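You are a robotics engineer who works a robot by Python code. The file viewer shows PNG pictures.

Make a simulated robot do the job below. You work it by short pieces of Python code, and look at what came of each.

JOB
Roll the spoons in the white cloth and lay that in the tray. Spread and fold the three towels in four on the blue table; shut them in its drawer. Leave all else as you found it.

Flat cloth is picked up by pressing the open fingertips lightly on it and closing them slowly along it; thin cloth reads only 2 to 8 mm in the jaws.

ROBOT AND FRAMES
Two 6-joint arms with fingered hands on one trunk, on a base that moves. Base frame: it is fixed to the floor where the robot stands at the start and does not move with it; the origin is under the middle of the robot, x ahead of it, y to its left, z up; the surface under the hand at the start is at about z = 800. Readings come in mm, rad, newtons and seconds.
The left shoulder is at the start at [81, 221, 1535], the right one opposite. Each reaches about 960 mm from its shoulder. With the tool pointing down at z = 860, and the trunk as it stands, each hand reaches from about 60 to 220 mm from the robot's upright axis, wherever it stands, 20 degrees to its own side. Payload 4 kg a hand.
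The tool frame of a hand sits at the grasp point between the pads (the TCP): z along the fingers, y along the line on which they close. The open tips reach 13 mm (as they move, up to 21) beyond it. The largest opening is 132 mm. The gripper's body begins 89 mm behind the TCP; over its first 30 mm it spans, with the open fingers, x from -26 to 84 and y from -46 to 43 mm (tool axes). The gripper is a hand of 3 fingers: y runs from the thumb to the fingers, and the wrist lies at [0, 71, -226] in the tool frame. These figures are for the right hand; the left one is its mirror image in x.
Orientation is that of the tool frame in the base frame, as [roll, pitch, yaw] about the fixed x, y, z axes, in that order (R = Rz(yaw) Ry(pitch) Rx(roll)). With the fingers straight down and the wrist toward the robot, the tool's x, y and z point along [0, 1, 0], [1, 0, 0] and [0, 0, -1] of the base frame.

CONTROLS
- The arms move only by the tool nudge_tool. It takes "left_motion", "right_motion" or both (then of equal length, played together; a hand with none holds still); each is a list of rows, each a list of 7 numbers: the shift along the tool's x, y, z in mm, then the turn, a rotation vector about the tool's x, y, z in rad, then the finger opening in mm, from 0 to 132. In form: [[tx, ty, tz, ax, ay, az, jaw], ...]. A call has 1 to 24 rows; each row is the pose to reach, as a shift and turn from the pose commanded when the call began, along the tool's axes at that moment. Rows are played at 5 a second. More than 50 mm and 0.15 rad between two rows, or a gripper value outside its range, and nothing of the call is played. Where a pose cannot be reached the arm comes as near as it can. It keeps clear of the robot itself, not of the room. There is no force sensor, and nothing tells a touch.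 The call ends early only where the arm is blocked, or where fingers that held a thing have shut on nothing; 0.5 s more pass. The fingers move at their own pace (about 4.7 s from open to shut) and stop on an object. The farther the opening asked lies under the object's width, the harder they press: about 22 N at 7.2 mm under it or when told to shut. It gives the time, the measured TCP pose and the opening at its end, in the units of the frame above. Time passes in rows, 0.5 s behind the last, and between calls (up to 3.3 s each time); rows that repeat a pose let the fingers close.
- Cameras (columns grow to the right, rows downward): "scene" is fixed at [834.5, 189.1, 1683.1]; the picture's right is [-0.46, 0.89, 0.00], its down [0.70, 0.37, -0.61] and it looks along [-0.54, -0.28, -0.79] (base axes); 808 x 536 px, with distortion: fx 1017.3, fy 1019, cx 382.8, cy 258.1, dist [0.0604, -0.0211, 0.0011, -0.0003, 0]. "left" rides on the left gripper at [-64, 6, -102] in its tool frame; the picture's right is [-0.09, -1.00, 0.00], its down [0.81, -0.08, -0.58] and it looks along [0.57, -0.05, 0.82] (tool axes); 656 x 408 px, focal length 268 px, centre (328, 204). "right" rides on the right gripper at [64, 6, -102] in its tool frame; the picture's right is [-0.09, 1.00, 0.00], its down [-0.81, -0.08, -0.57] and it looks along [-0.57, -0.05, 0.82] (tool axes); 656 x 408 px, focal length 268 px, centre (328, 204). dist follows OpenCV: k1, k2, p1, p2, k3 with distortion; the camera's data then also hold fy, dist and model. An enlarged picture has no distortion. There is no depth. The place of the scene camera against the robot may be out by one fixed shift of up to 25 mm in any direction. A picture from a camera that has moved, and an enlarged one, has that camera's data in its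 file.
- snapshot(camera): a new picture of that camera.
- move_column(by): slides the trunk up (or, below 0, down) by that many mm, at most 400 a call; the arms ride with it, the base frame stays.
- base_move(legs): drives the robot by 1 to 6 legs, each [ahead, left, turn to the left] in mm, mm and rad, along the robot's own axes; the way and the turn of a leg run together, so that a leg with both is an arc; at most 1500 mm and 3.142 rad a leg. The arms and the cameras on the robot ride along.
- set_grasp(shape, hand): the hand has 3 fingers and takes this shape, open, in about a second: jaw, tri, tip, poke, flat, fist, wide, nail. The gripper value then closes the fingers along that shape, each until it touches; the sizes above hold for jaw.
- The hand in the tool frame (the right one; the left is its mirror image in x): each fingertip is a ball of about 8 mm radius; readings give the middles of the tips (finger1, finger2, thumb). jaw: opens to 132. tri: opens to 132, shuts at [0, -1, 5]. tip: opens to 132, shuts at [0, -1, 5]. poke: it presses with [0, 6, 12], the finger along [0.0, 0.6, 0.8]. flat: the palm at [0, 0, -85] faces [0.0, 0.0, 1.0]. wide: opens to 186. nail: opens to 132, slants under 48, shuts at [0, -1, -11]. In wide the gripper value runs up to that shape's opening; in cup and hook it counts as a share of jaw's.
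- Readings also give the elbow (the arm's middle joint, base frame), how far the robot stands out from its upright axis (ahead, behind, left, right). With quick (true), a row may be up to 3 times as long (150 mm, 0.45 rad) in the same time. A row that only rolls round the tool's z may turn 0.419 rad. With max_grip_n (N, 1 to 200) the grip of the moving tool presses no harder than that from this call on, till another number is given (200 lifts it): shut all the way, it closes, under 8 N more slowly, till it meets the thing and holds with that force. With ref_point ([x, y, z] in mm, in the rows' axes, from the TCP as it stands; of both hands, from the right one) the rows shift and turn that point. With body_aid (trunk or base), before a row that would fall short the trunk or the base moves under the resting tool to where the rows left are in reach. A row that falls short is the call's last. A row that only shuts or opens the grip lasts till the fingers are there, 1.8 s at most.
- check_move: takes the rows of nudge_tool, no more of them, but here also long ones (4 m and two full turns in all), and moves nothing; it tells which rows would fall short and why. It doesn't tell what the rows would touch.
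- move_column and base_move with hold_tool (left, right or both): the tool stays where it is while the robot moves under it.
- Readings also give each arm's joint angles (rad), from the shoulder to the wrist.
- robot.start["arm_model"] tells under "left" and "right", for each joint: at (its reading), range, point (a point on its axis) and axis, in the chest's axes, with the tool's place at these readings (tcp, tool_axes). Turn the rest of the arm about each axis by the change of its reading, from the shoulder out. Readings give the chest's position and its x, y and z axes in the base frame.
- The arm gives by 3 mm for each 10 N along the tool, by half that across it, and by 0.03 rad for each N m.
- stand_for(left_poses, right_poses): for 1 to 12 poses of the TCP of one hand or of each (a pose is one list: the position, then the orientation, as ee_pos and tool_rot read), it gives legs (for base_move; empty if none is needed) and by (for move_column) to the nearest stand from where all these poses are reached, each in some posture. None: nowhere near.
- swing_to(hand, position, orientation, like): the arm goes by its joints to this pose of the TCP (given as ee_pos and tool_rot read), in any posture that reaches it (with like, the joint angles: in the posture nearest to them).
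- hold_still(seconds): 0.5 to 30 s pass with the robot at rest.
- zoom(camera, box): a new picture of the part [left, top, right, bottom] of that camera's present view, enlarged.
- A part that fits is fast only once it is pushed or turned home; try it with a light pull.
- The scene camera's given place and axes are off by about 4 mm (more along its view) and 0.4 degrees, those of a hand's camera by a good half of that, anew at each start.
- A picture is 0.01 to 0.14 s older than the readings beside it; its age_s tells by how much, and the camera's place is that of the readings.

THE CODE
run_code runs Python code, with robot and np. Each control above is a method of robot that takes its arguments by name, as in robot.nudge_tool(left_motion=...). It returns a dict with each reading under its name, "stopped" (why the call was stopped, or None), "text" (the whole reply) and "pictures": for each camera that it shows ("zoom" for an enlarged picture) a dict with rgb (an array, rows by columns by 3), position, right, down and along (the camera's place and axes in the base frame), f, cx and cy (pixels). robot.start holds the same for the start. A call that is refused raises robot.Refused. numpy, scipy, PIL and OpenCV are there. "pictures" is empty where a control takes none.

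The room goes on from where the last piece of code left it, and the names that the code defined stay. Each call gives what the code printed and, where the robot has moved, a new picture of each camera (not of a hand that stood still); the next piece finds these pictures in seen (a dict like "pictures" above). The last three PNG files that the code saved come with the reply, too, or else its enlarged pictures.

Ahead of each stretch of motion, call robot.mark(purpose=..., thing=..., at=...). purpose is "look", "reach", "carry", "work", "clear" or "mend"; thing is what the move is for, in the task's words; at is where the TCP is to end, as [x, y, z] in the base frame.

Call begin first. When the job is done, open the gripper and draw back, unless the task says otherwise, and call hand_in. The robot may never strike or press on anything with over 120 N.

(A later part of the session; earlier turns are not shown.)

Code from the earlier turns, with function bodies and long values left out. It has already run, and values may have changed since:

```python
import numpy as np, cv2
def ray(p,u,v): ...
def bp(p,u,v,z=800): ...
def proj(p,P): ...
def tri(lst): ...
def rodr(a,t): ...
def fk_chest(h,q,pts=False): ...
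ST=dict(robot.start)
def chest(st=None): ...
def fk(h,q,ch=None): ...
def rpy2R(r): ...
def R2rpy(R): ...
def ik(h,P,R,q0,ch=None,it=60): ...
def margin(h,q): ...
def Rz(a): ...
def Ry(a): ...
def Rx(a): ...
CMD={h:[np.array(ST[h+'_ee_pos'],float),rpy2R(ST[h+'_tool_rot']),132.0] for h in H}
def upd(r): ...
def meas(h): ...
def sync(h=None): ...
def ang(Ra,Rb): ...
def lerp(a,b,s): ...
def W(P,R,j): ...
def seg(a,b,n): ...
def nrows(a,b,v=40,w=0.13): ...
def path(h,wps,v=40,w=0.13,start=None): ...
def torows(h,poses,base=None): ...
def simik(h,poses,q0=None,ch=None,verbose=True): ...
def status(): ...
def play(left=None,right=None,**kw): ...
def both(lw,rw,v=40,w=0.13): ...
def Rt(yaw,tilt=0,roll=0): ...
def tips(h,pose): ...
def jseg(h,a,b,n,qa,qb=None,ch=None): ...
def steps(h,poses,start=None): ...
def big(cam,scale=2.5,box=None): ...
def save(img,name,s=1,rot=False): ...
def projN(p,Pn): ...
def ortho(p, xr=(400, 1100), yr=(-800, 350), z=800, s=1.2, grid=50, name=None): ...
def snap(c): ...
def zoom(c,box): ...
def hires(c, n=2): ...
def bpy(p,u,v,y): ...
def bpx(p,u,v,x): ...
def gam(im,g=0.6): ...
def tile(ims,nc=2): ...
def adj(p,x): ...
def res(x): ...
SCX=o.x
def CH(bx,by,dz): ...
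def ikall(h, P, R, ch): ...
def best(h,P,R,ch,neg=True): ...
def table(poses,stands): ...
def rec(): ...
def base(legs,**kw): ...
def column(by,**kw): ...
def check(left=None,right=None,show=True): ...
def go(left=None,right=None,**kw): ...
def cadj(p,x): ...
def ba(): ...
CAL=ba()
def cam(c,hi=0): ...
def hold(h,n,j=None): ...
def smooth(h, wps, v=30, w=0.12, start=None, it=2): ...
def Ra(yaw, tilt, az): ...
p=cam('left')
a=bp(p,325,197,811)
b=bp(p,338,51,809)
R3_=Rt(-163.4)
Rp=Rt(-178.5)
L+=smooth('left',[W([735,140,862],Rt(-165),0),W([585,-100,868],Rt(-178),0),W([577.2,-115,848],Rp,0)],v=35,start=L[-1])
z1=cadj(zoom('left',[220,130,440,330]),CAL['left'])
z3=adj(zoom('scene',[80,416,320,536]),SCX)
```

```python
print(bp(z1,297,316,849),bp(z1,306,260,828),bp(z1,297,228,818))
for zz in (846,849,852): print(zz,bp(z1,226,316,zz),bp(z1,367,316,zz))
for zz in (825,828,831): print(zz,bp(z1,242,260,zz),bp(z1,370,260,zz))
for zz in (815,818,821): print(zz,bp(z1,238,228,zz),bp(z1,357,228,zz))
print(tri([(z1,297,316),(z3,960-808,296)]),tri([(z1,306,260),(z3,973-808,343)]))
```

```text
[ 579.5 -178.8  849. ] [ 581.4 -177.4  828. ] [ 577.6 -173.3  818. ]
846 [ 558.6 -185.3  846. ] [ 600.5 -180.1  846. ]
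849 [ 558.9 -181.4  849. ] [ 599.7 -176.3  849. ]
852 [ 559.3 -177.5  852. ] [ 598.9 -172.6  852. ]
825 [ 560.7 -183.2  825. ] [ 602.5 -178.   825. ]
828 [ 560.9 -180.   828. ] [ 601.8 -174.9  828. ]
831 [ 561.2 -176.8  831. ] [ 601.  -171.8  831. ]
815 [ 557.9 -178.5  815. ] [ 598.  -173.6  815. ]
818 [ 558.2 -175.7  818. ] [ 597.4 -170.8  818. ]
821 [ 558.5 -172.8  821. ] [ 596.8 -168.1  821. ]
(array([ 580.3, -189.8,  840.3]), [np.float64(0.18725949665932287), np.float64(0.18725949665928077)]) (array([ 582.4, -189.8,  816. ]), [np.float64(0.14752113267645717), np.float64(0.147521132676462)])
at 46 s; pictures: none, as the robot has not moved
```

```python
L=path('left',[W([578.7,-114,843],Rp,0),W([578.7,-114,838],Rp,0)],v=5.1); L+=[W([578.7,-114,838],Rp,20)]
go(L)
robot.mark(purpose='reach',thing='near corners of the white cloth',at=[502,-8,812])
L=smooth('left',[W([577,-112,866],Rp,22),W([510,-16,868],Rt(-175),28),W([502,-8,850],Rt(-175),28)],v=30,it=1)
go(L)
column(-170,hold_tool='left'); CMD['left'][2]=28; status()
```

```text
left n 4 err 0.0 0.000 margin 0.66 maxstep 0.02 q [-0.62, 0.17, 0.0, 1.34, -0.48, -0.98, -2.33]
left [ 579.4 -114.1  838.2] cmd [ 578.7 -114.   838. ] dang 0.006 open 21.3 q [-0.62, 0.169, 0.0, 1.346, -0.48, -0.981, -2.332]
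right [ 557.5 -400.  1050.8] cmd [ 557.3 -399.6 1051.3] dang 0.001 open 132.1 q [0.089, -0.03, 0.0, 2.183, -0.679, -1.784, -1.623]
t 47.5 base [68.0, -78.7, -0.0] chest [72.0, -80.4, 1484.7]
left n 6 err 0.0 0.000 margin 0.56 maxstep 0.09 q [-0.5, -0.15, 0.0, 1.74, -0.43, -1.02, -2.43]
left [503.   -7.2 849.8] cmd [502.  -8. 850.] dang 0.004 open 28.3 q [-0.501, -0.157, 0.0, 1.745, -0.428, -1.019, -2.438]
right [ 557.8 -399.6 1050.7] cmd [ 557.3 -399.6 1051.3] dang 0.001 open 132.1 q [0.089, -0.028, 0.0, 2.18, -0.679, -1.784, -1.623]
t 49.3 base [68.0, -78.7, -0.0] chest [71.7, -79.8, 1484.7]
column None [71.5, -79.9, 1315.1]
left [503.1  -7.1 850.3] cmd [503.1  -7.1 850.3] dang 0.000 open 28.3 q [-0.501, -0.084, 0.0, 2.18, -0.363, -1.489, -2.642]
right [ 557.9 -399.1  881.3] cmd [ 557.9 -399.1  881.3] dang 0.000 open 132.1 q [0.087, -0.028, 0.0, 2.18, -0.681, -1.784, -1.623]
t 52.3 base [68.0, -78.7, -0.0] chest [71.5, -79.9, 1315.1]
at 52 s; pictures: scene, right, left
```

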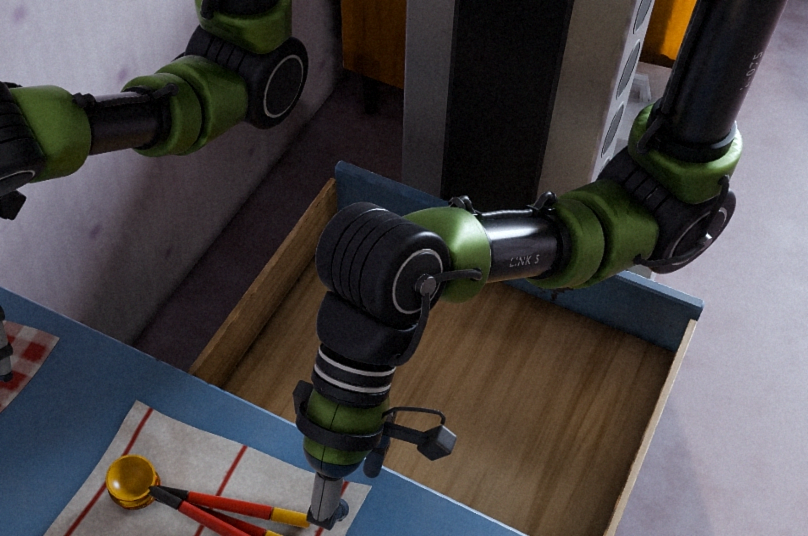

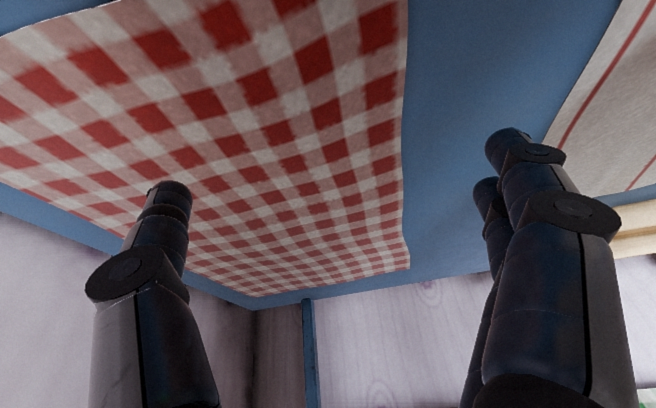

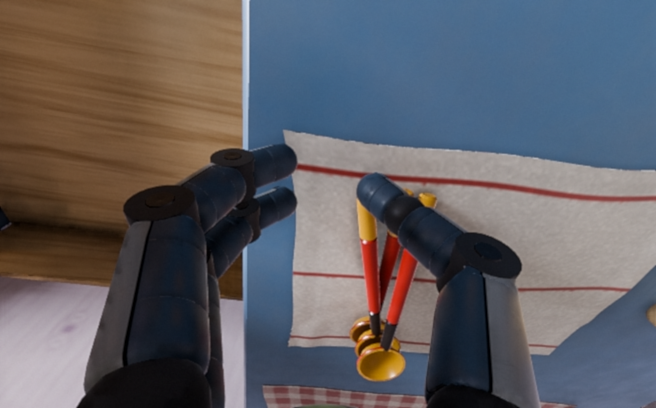

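```python
Rr=smooth('right',[W([545,-300,890],Rt(140,8),60),W([525,-235,865],Rt(175),28),W([524,-231,850],Rt(177),28)],v=35,w=0.14,it=1)
go(None,Rr)
pl=cam('left',2); pr=cam('right',2)
a=ortho(pl,(440,660),(-280,50),z=803,s=3,grid=20); b=ortho(pr,(440,660),(-280,50),z=803,s=3,grid=20)
save(gam(np.vstack([a,b])),'a.png')
```

```text
right n 14 err 0.0 0.000 margin 0.11 maxstep 0.10 q [-0.24, -0.1, 0.0, 2.2, -0.19, -1.42, -2.89]
left [503.   -7.6 850.2] cmd [503.1  -7.1 850.3] dang 0.000 open 28.3 q [-0.503, -0.084, 0.0, 2.178, -0.363, -1.491, -2.641]
right [ 523.8 -230.7  849.8] cmd [ 524. -231.  850.] dang 0.005 open 27.6 q [-0.237, -0.112, 0.0, 2.204, -0.188, -1.419, -2.883]
t 56.1 base [68.0, -78.7, -0.0] chest [71.3, -79.6, 1315.2]
at 56 s; pictures: scene, right, a.png
```

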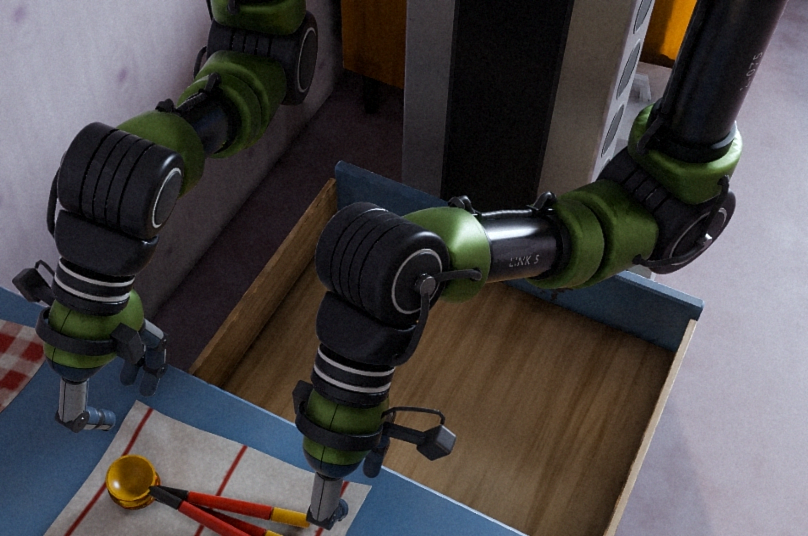

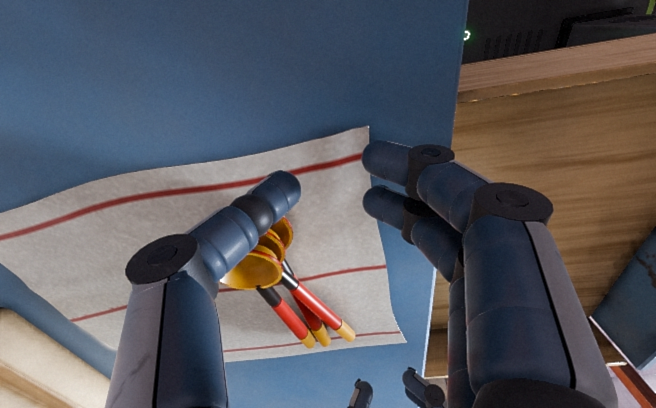

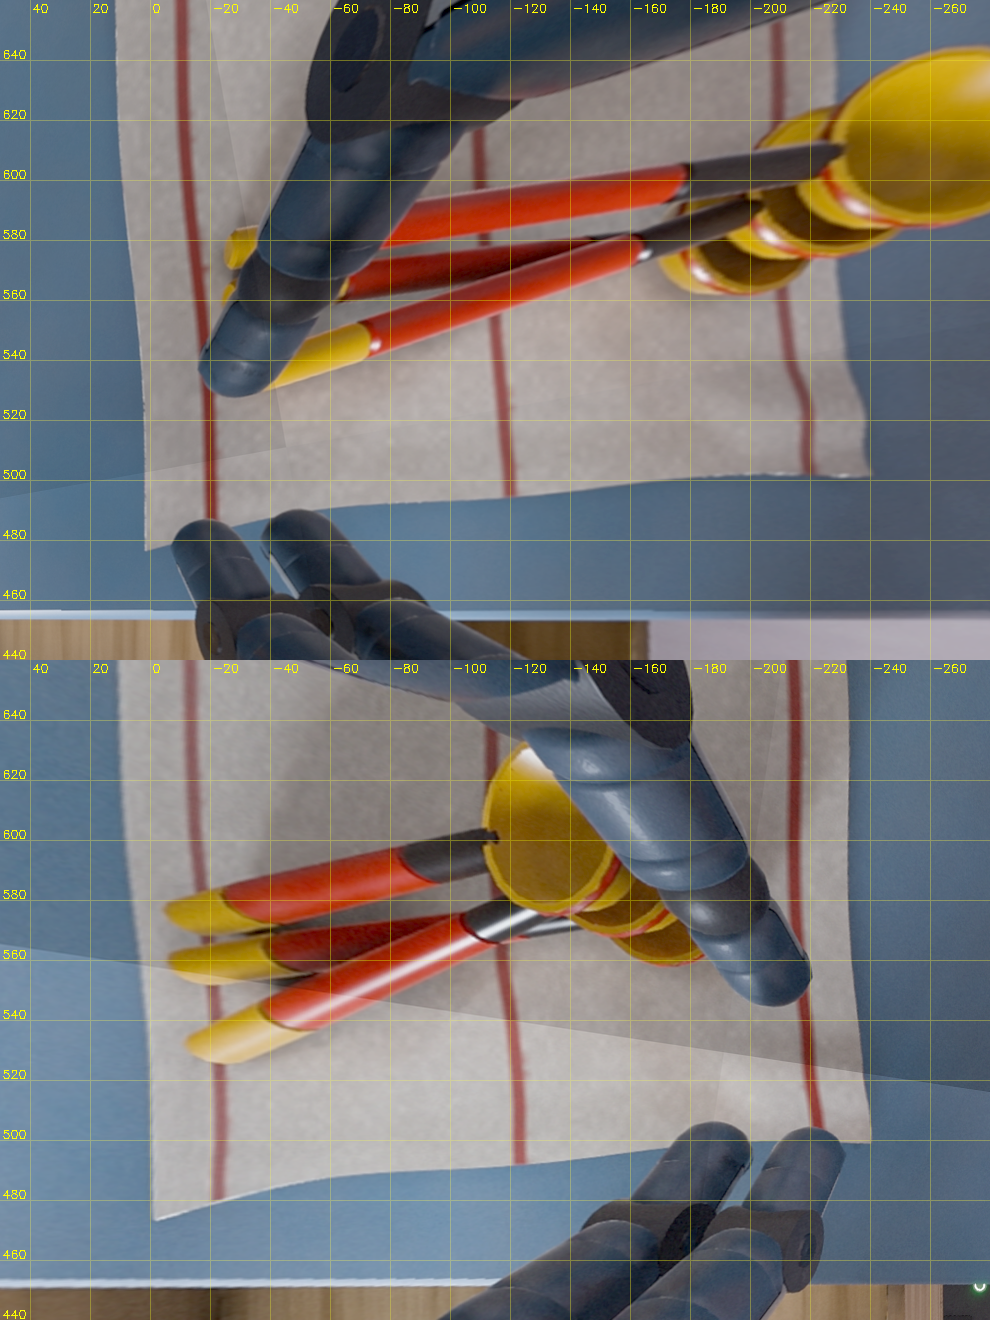

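```python
def pinch_rows(h,P,R,j0,keep=0.0,step=5,start=None):
    # close from j0 to 0; keep=+1 holds the thumb still, -1 the fingers, 0 closes on the middle
    out=[]; js=list(np.arange(j0-step,2,-step))+[0,0]
    for j in js:
        d=(j0-max(j,2))/2*keep; y=R[:,1].copy(); y[2]=0; y/=np.linalg.norm(y)
        out.append(W(np.array(P,float)-y*d,R,j))
    return out
RL,RR=Rt(-170),Rt(177)
PL,PR=[505,-10.5,812],[526,-228,812]
L,Rr=both([W([PL[0],PL[1],822],RL,28)],[W([PR[0],PR[1],822],RR,28)],v=15)
L+=seg(L[-1],W(PL,RL,28),3); Rr+=seg(Rr[-1],W(PR,RR,28),3)
go(L,Rr,max_grip_n=20); print(ST['left_fingertips'],ST['right_fingertips'])
robot.mark(purpose='work',thing='pinch the near hem of the white cloth',at=[539,-228,812])
go(pinch_rows('left',PL,RL,28,1),pinch_rows('right',PR,RR,28,1)); print(ST['left_fingertips'],ST['right_fingertips'])
def look2(box=(200,110,456,270),name='a.png'):
    a=zoom('left',box); b=zoom('right',box); save(tile([gam(a['rgb']),gam(b['rgb'])]),name); return cadj(a,CAL['left']),cadj(b,CAL['right'])
look2()
```

```text
left n 5 err 0.0 0.000 margin 0.42 maxstep 0.06 q [-0.52, -0.1, 0.0, 2.07, -0.43, -1.42, -2.5]
right n 5 err 0.0 0.000 margin 0.12 maxstep 0.05 q [-0.24, -0.13, 0.0, 2.11, -0.2, -1.3, -2.86]
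left [504.4 -10.8 814.8] cmd [505.  -10.5 812. ] dang 0.003 open 29.3 q [-0.522, -0.099, 0.0, 2.08, -0.429, -1.426, -2.501]
right [ 526.3 -228.4  815.1] cmd [ 526. -228.  812.] dang 0.007 open 28.1 q [-0.241, -0.14, 0.0, 2.121, -0.195, -1.306, -2.857]
t 57.5 base [68.0, -78.7, -0.0] chest [69.6, -79.3, 1315.6]
[[-12.2, 22.2, 5.5], [11.7, 21.4, 5.3], [-0.1, -24.1, 3.6]] [[12.3, 22.4, 5.7], [-12.4, 21.7, 5.0], [-0.2, -22.9, 3.5]]
left n 7 err 0.0 0.000 margin 0.48 maxstep 0.02 q [-0.49, -0.07, 0.0, 2.04, -0.41, -1.4, -2.53]
right n 7 err 0.0 0.000 margin 0.13 maxstep 0.03 q [-0.23, -0.1, 0.0, 2.07, -0.19, -1.3, -2.87]
left [517.5  -9.1 812.8] cmd [517.8  -8.2 812. ] dang 0.004 open 7.0 q [-0.499, -0.072, 0.0, 2.049, -0.417, -1.415, -2.522]
right [ 539.  -228.7  812.9] cmd [ 539.  -228.7  812. ] dang 0.006 open 7.6 q [-0.23, -0.106, 0.0, 2.084, -0.187, -1.306, -2.868]
t 59.9 base [68.0, -78.7, -0.0] chest [70.5, -79.6, 1315.3]
[[-11.5, 6.6, 3.0], [12.7, 6.9, 3.7], [-0.3, -5.5, -0.1]] [[11.5, 6.3, 3.5], [-11.8, 7.4, 3.0], [0.2, -4.3, 0.2]]
at 60 s; pictures: scene, right, left, a.png
```

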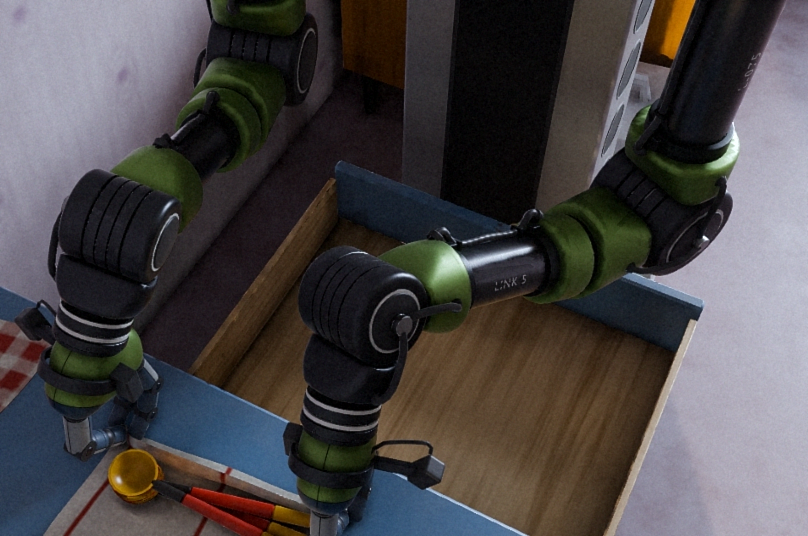

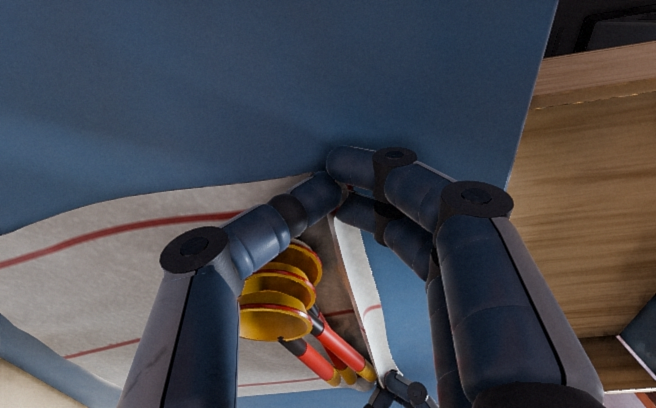

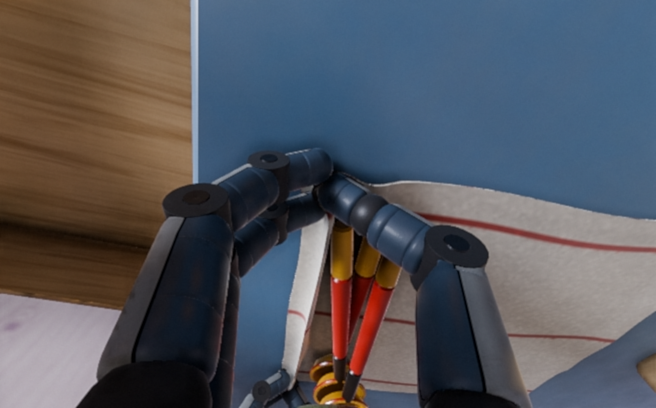

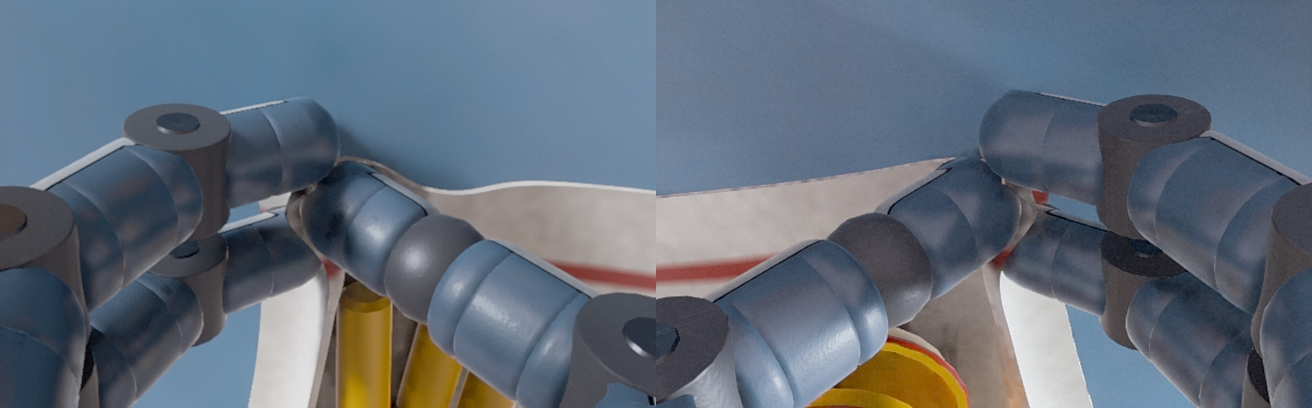

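```python
robot.mark(purpose='work',thing='turn the near hem over the spoons',at=[574,-228,848])
lw=[W([520,-8,822],RL,0),W([528,-7,834],RL,0),W([545,-6,842],RL,0),W([565,-5,842],RL,0)]
rw=[W([539,-228.5,823],RR,0),W([544,-228,835],RR,0),W([556,-228,845],RR,0),W([572,-227,849],RR,0)]
L,Rr=both(lw,rw,v=9)
go(L,Rr); look2((140,110,516,344))
```

```text
left n 10 err 0.0 0.000 margin 0.39 maxstep 0.02 q [-0.43, 0.06, 0.0, 1.98, -0.37, -1.45, -2.61]
right n 10 err 0.0 0.000 margin 0.10 maxstep 0.02 q [-0.21, 0.02, 0.0, 2.06, -0.17, -1.4, -2.91]
left [564.5  -5.6 842.2] cmd [565.  -5. 842.] dang 0.004 open 6.5 q [-0.433, 0.058, 0.0, 1.998, -0.377, -1.463, -2.608]
right [ 572.1 -227.3  849. ] cmd [ 572. -227.  849.] dang 0.006 open 6.8 q [-0.215, 0.01, 0.0, 2.073, -0.173, -1.407, -2.902]
t 62.5 base [68.0, -78.7, -0.0] chest [71.8, -79.6, 1315.2]
at 63 s; pictures: scene, right, left, a.png
```

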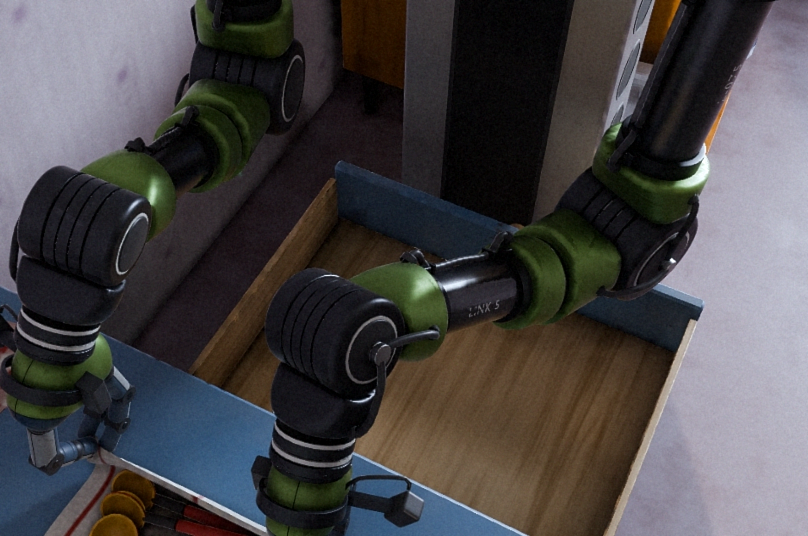

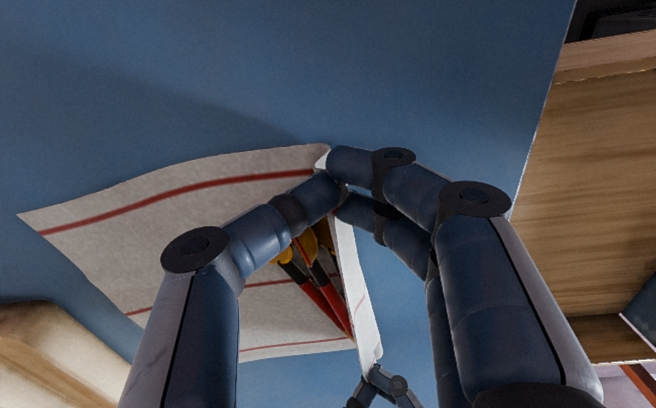

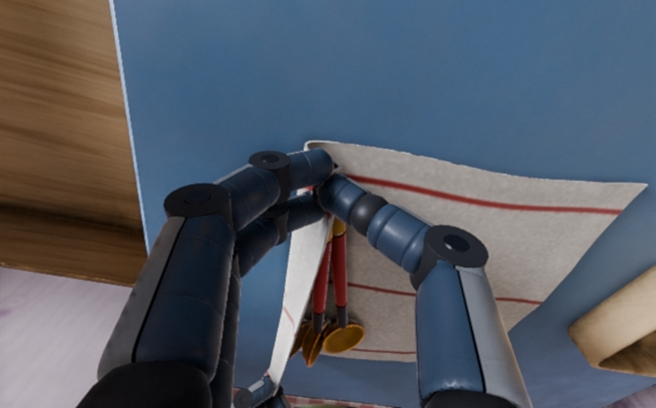

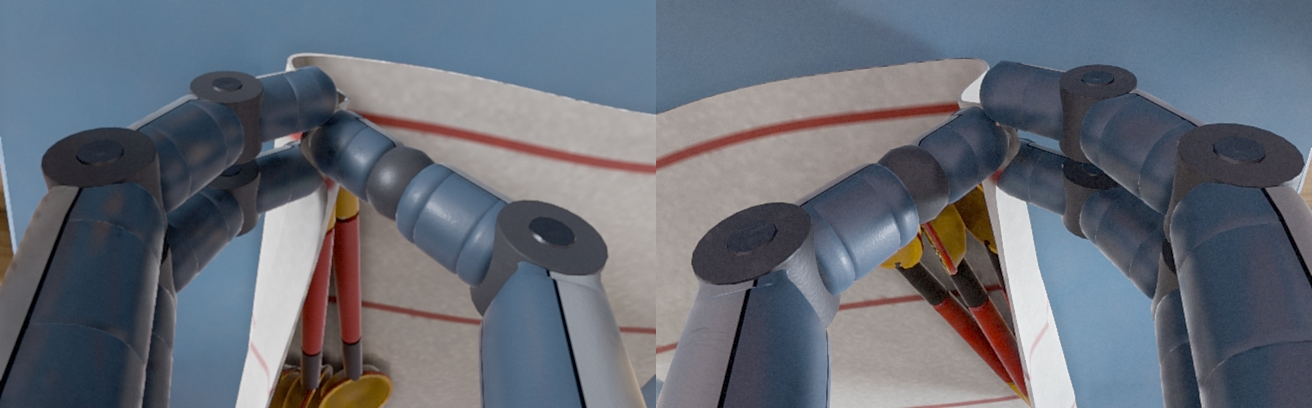

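```python
pl=cam('left',3); pr=cam('right',3); z3=adj(zoom('scene',[30,416,300,536]),SCX)
a=ortho(pl,(520,820),(-280,50),z=812,s=2.2,grid=20); b=ortho(pr,(520,820),(-280,50),z=812,s=2.2,grid=20)
save(gam(np.hstack([a,b])),'a.png'); save(gam(z3['rgb'],0.45),'b.png'); z4=cadj(zoom('left',[250,250,450,390]),CAL['left']); save(gam(z4['rgb'],0.5),'c.png',1.5)
```

```text
at 63 s; pictures: a.png, b.png, c.png
```

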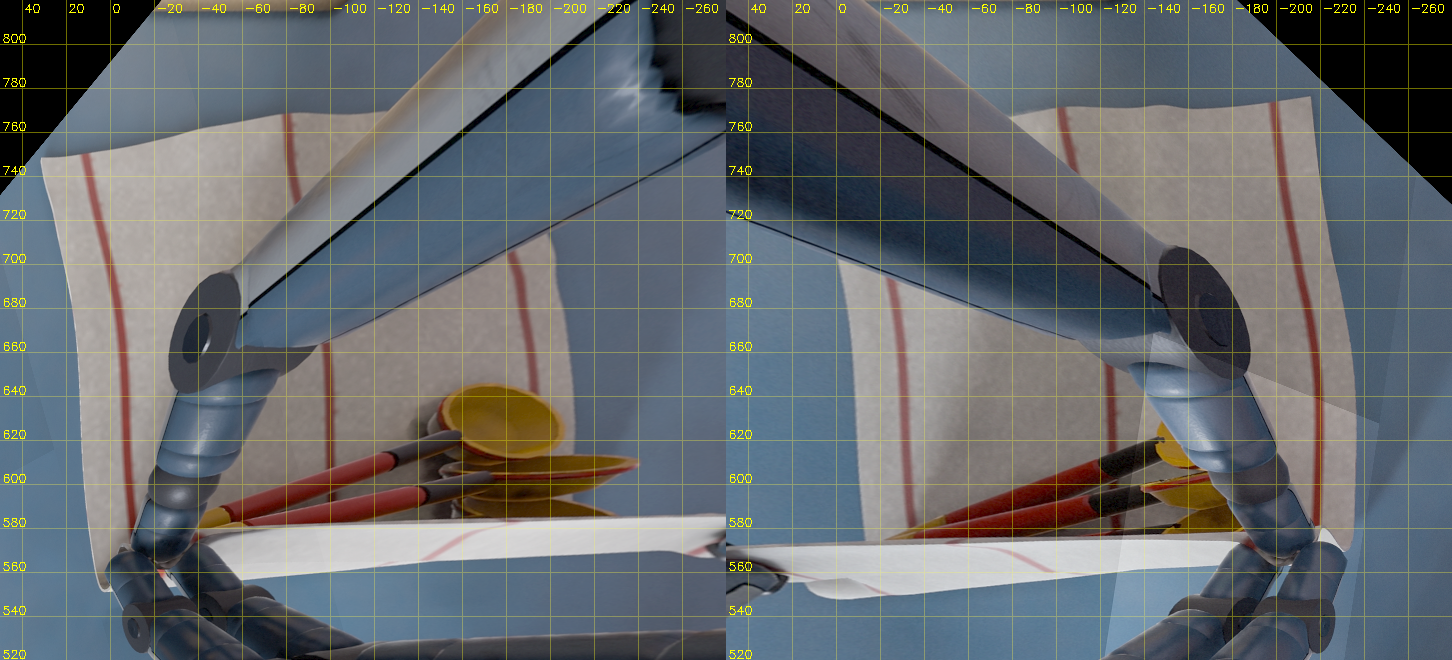

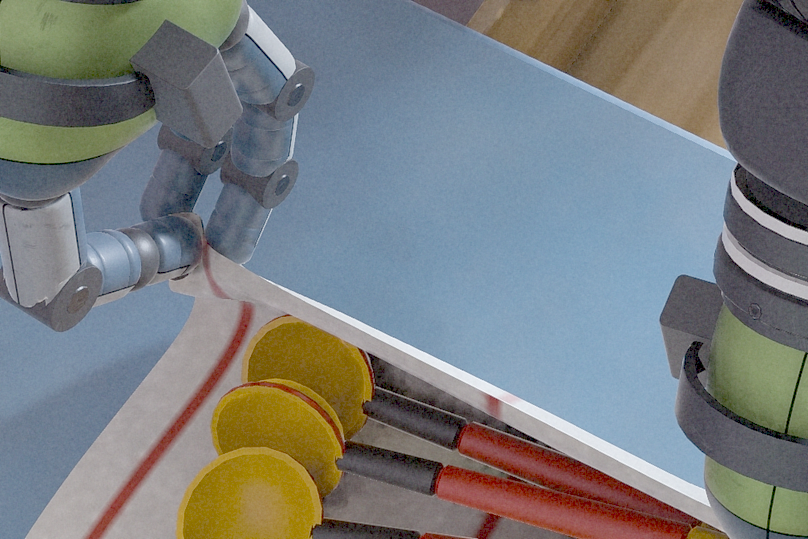

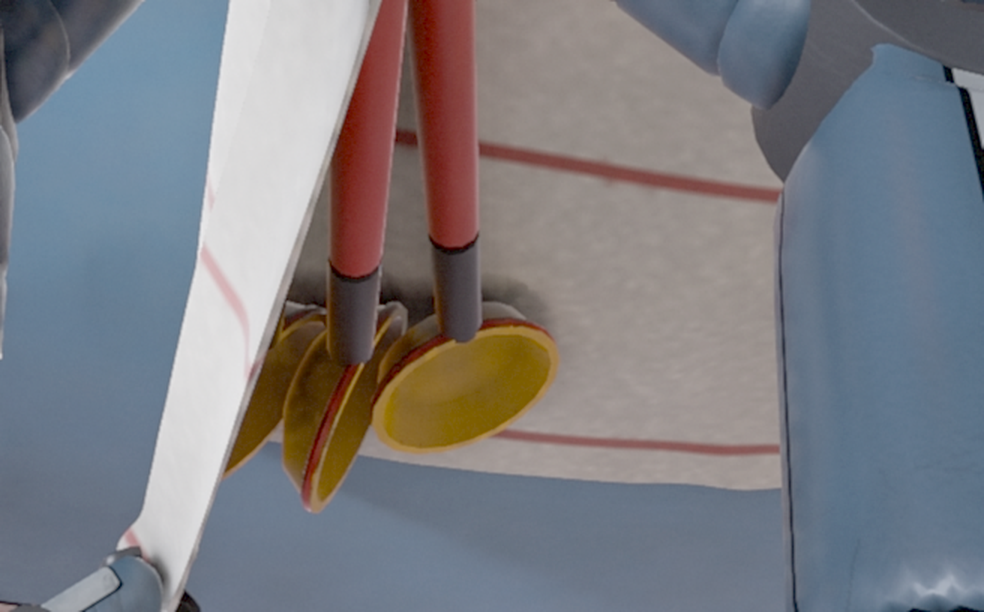

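```python
lw=[W([578,-8,838],RL,0),W([590,-10,831],RL,0)]
rw=[W([590,-227,853],RR,0),W([612,-226,851],RR,0)]
L,Rr=both(lw,rw,v=8)
go(L,Rr); look2((140,150,516,384))
```

```text
left n 6 err 0.0 0.000 margin 0.39 maxstep 0.02 q [-0.41, 0.11, 0.0, 1.89, -0.37, -1.41, -2.61]
right n 6 err 0.0 0.000 margin 0.08 maxstep 0.03 q [-0.2, 0.12, 0.0, 1.95, -0.16, -1.39, -2.92]
left [589.6 -10.3 832.8] cmd [590. -10. 831.] dang 0.005 open 6.5 q [-0.417, 0.112, 0.0, 1.904, -0.368, -1.419, -2.606]
right [ 612.4 -226.4  850.7] cmd [ 612. -226.  851.] dang 0.005 open 6.7 q [-0.195, 0.113, 0.0, 1.957, -0.162, -1.389, -2.916]
t 64.3 base [68.0, -78.7, -0.0] chest [71.6, -79.5, 1315.3]
at 64 s; pictures: scene, right, left, a.png
```

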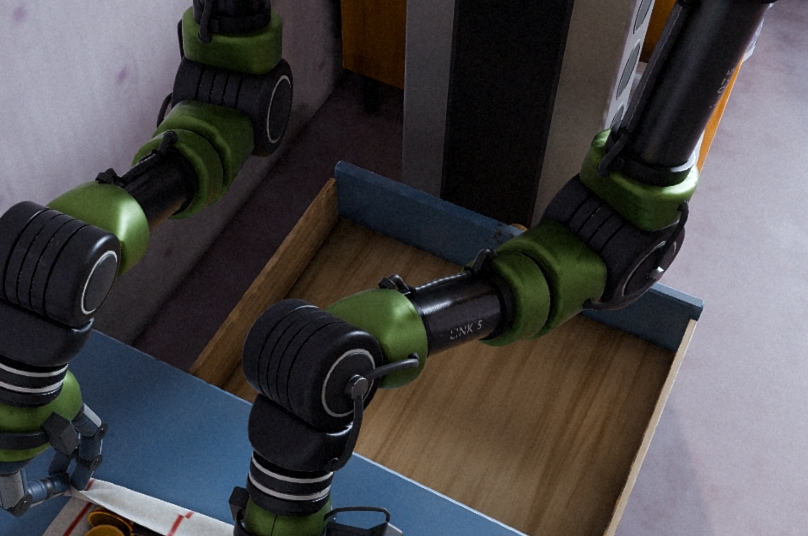

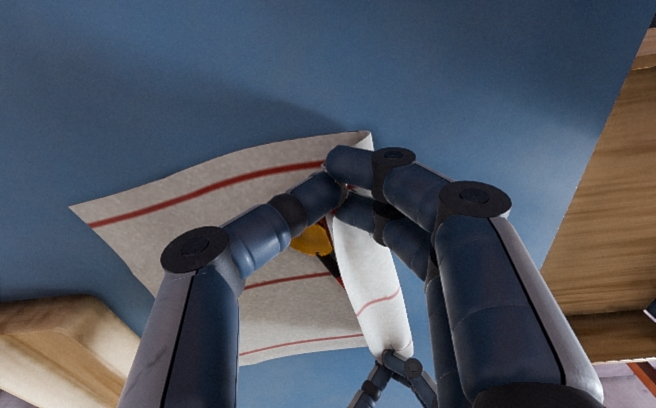

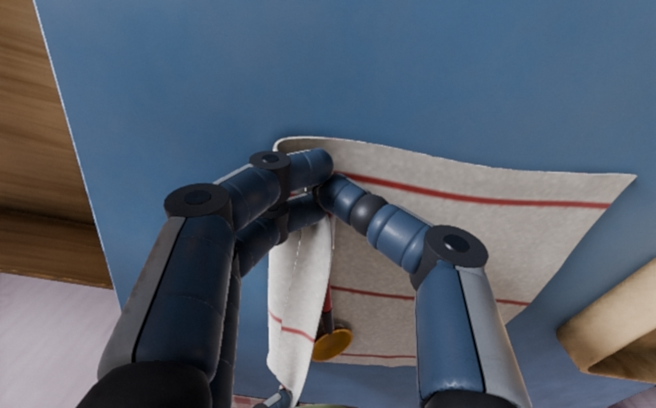

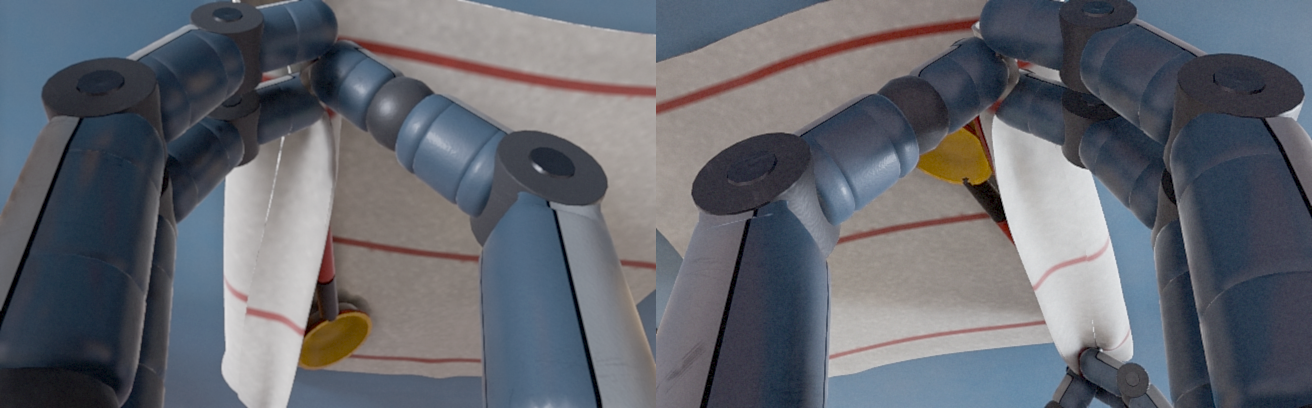

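```python
lw=[W([600,-10,835],RL,0),W([612,-9,830],RL,0)]
rw=[W([630,-226,848],RR,0),W([645,-225,840],RR,0)]
L,Rr=both(lw,rw,v=8)
go(L,Rr); look2((140,150,516,384))
```

```text
left n 6 err 0.0 0.000 margin 0.38 maxstep 0.02 q [-0.39, 0.16, 0.0, 1.82, -0.36, -1.38, -2.62]
right n 6 err 0.0 0.000 margin 0.08 maxstep 0.03 q [-0.18, 0.19, 0.0, 1.82, -0.16, -1.33, -2.92]
left [611.9  -9.8 830.5] cmd [612.  -9. 830.] dang 0.006 open 6.5 q [-0.394, 0.161, 0.0, 1.836, -0.358, -1.395, -2.618]
right [ 645.5 -225.1  840.2] cmd [ 645. -225.  840.] dang 0.006 open 6.7 q [-0.183, 0.183, 0.0, 1.833, -0.155, -1.335, -2.918]
t 65.8 base [68.0, -78.7, -0.0] chest [72.1, -79.6, 1315.3]
at 66 s; pictures: scene, right, left, a.png
```

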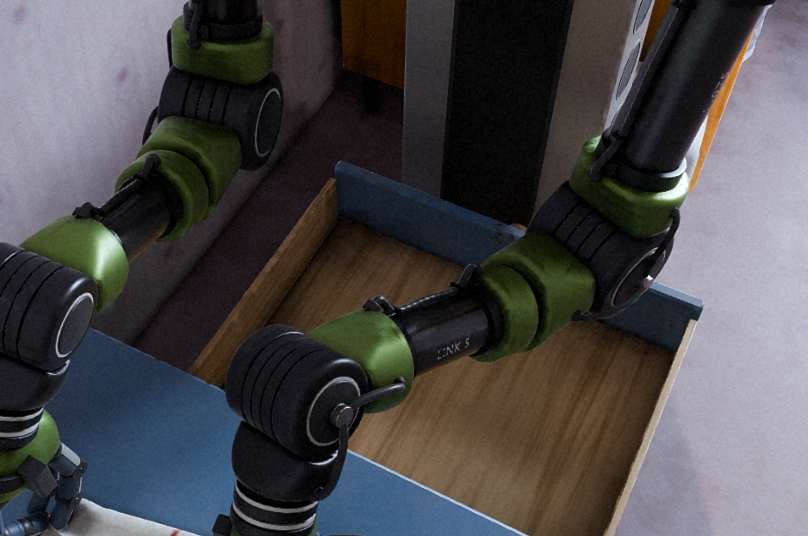

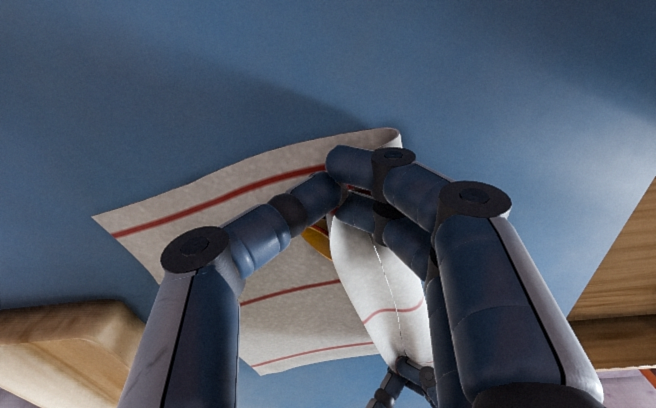

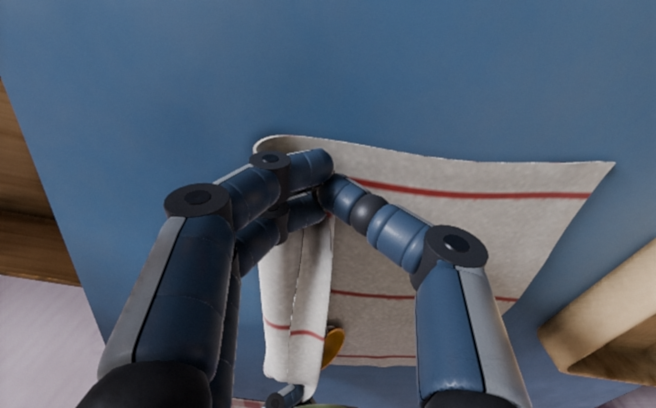

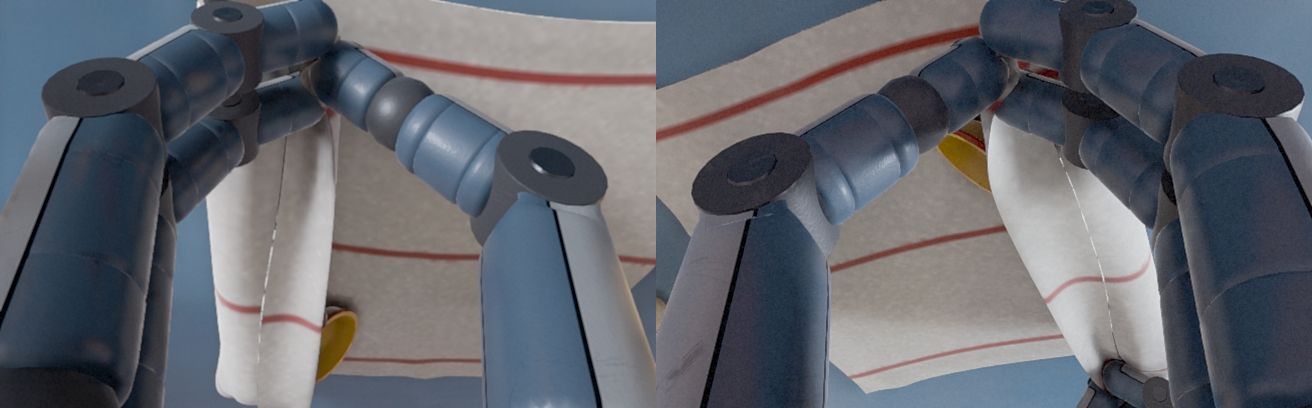

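```python
robot.mark(purpose='clear',thing='near hem of the white cloth',at=[680,-222,890])
lw=[W([612,-9,834],RL,22),W([625,-5,860],RL,28),W([660,0,890],RL,28)]
rw=[W([645,-225,843],RR,22),W([655,-226,868],RR,28),W([690,-222,895],RR,28)]
L,Rr=both(lw,rw,v=20)
L=[W(CMD['left'][0],RL,22)]+L; Rr=[W(CMD['right'][0],RR,22)]+Rr
go(L,Rr)
pl=cam('left',3); pr=cam('right',3)
a=ortho(pl,(520,820),(-280,50),z=812,s=2.2,grid=20); b=ortho(pr,(520,820),(-280,50),z=812,s=2.2,grid=20)
save(gam(np.hstack([a,b])),'a.png'); save(gam(np.vstack([pl['rgb'],pr['rgb']])),'b.png',0.55)
```

```text
left n 7 err 0.0 0.000 margin 0.29 maxstep 0.04 q [-0.33, 0.32, 0.0, 1.79, -0.32, -1.48, -2.71]
right n 7 err 0.0 0.000 margin 0.05 maxstep 0.04 q [-0.17, 0.35, 0.0, 1.76, -0.15, -1.43, -2.95]
left [659.5   0.3 890.2] cmd [660.   0. 890.] dang 0.004 open 27.7 q [-0.337, 0.318, 0.0, 1.803, -0.321, -1.496, -2.709]
right [ 690.4 -222.4  895.2] cmd [ 690. -222.  895.] dang 0.005 open 27.6 q [-0.173, 0.347, 0.0, 1.775, -0.147, -1.436, -2.944]
t 68.6 base [68.0, -78.7, -0.0] chest [73.0, -79.6, 1315.2]
at 69 s; pictures: scene, right, left, a.png, b.png
```

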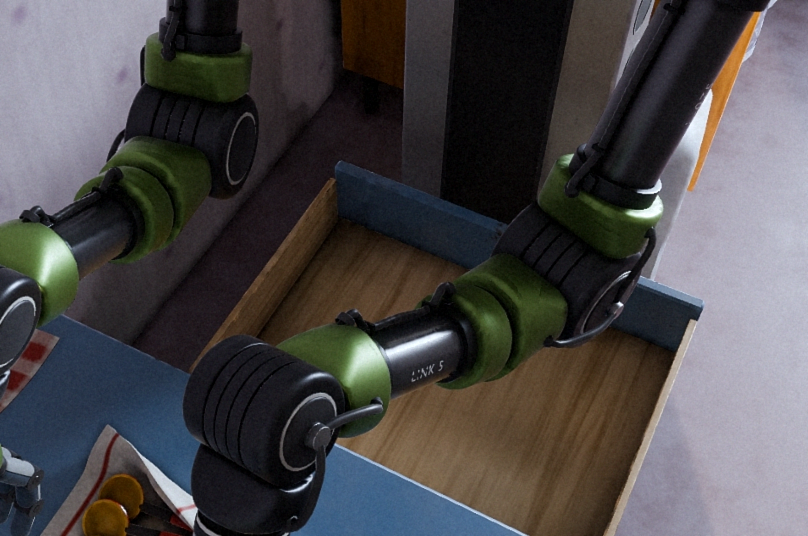

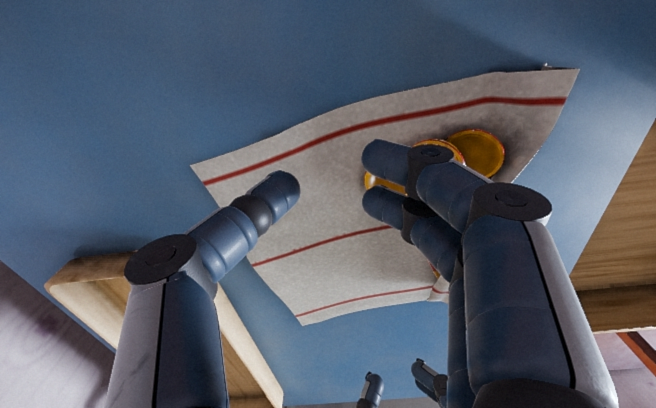

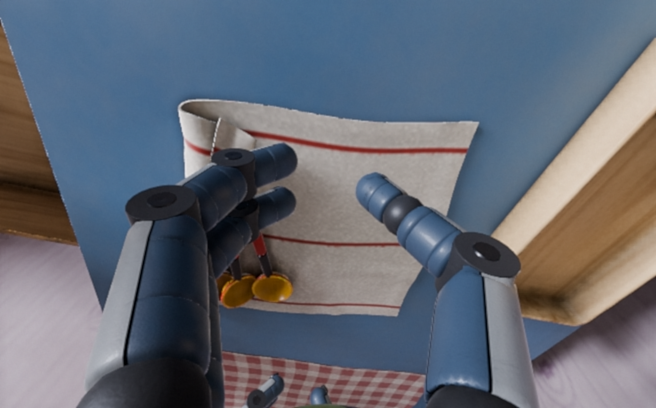

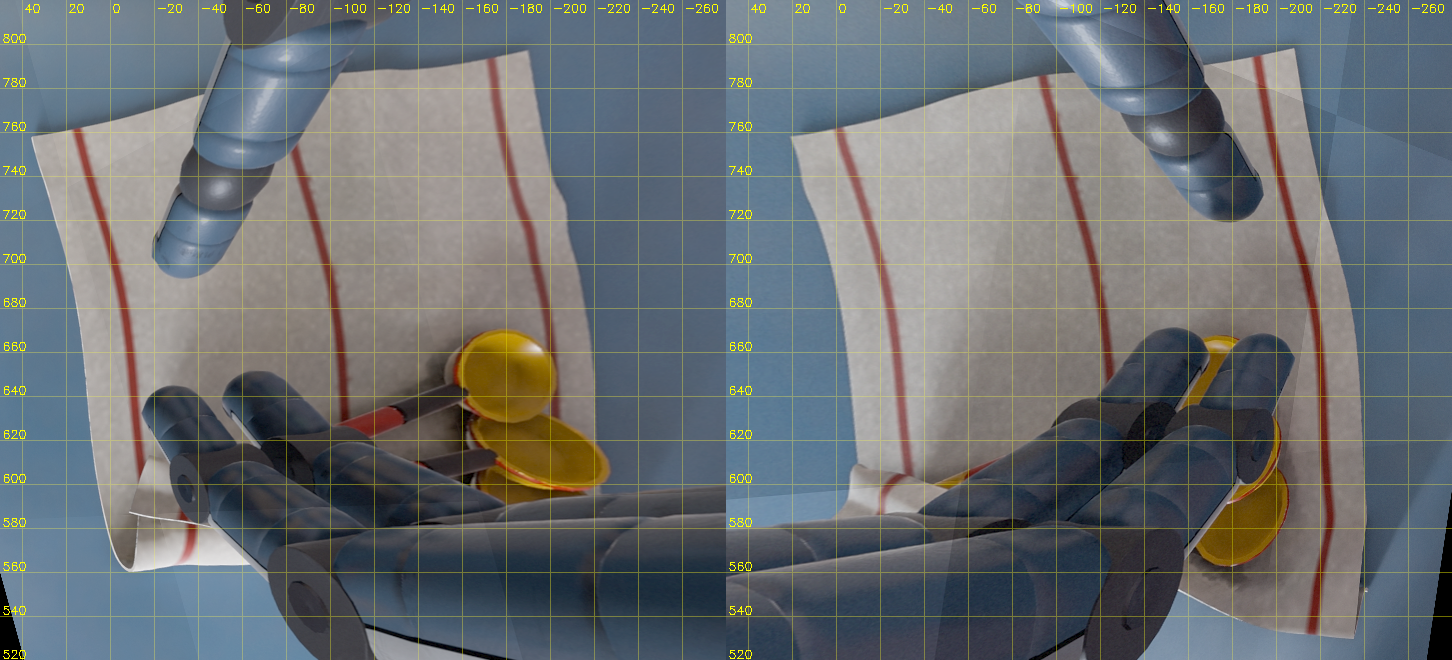

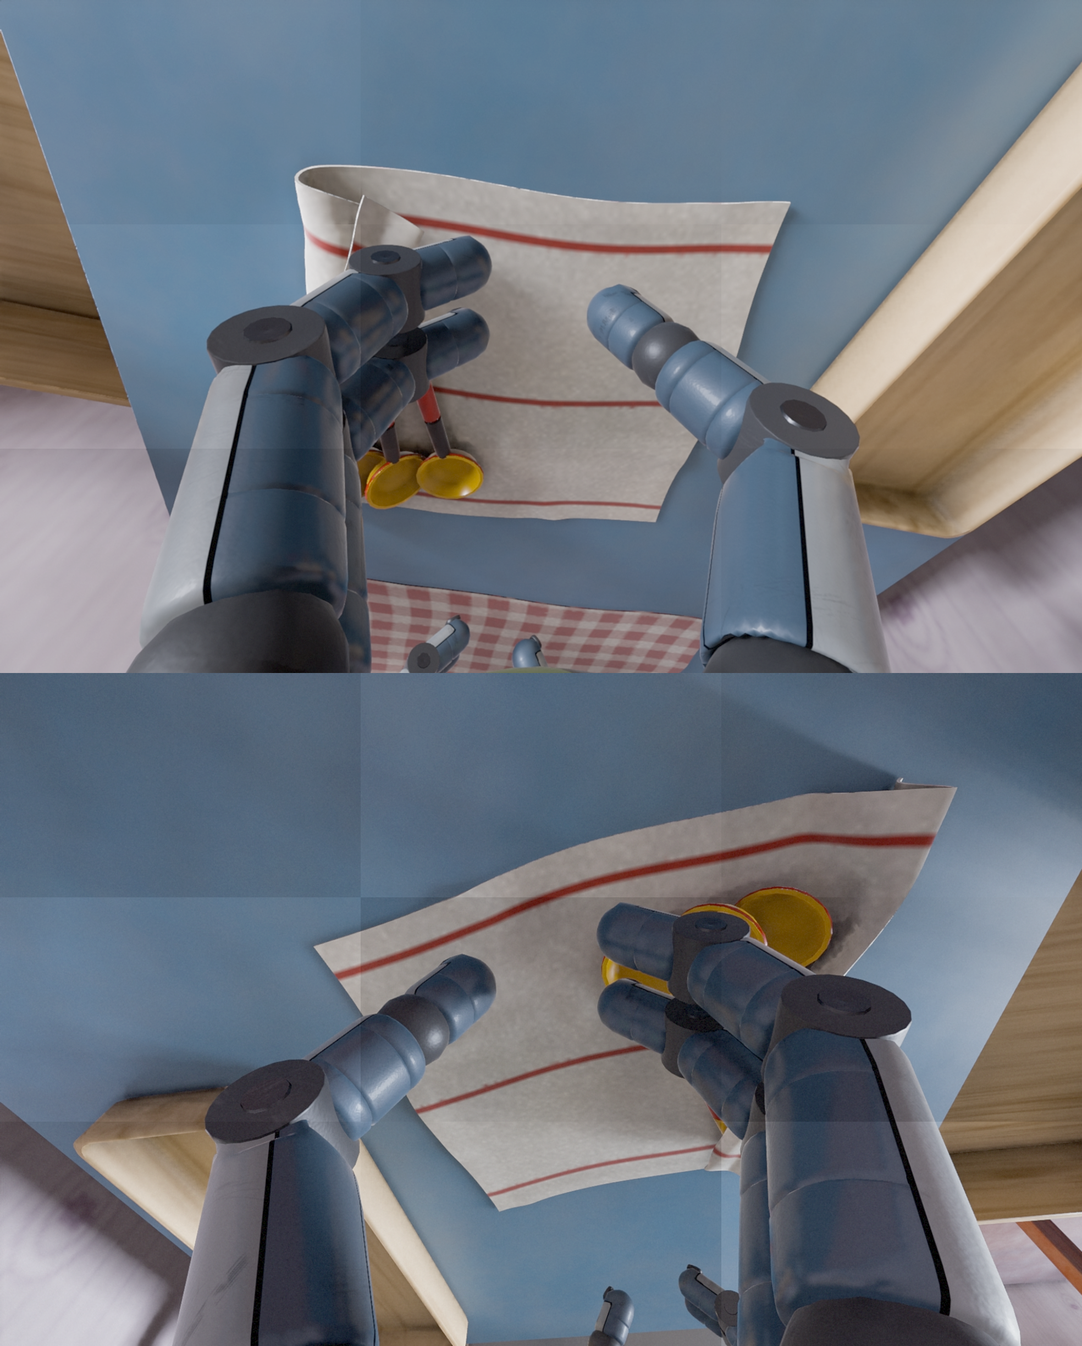

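```python
robot.mark(purpose='mend',thing='spoons that spread on the white cloth',at=[603,-186,895])
L,Rr=both([W([600,5,890],RL,50)],[W([603,-188,895],Rt(180),28)],v=25)
go(L,Rr)
pl=cam('left',3); pr=cam('right',3)
a=ortho(pl,(500,720),(-280,50),z=815,s=2.4,grid=20); b=ortho(pr,(500,720),(-280,50),z=815,s=2.4,grid=20)
save(gam(np.hstack([a,b])),'a.png'); save(gam(np.vstack([pl['rgb'][300:1200,400:1600],pr['rgb'][0:900,400:1600]])),'b.png')
```

```text
left n 4 err 0.0 0.000 margin 0.29 maxstep 0.05 q [-0.37, 0.18, 0.0, 1.99, -0.34, -1.55, -2.7]
right n 4 err 0.0 0.000 margin 0.06 maxstep 0.07 q [-0.29, 0.17, 0.0, 2.03, -0.18, -1.52, -2.91]
left [599.9   4.8 889.4] cmd [600.   5. 890.] dang 0.004 open 49.8 q [-0.375, 0.18, 0.0, 1.995, -0.342, -1.555, -2.697]
right [ 603.3 -188.8  894.6] cmd [ 603. -188.  895.] dang 0.005 open 27.7 q [-0.284, 0.159, 0.0, 2.039, -0.187, -1.517, -2.908]
t 70.0 base [68.0, -78.7, -0.0] chest [72.3, -79.5, 1315.2]
at 70 s; pictures: scene, right, left, a.png, b.png
```

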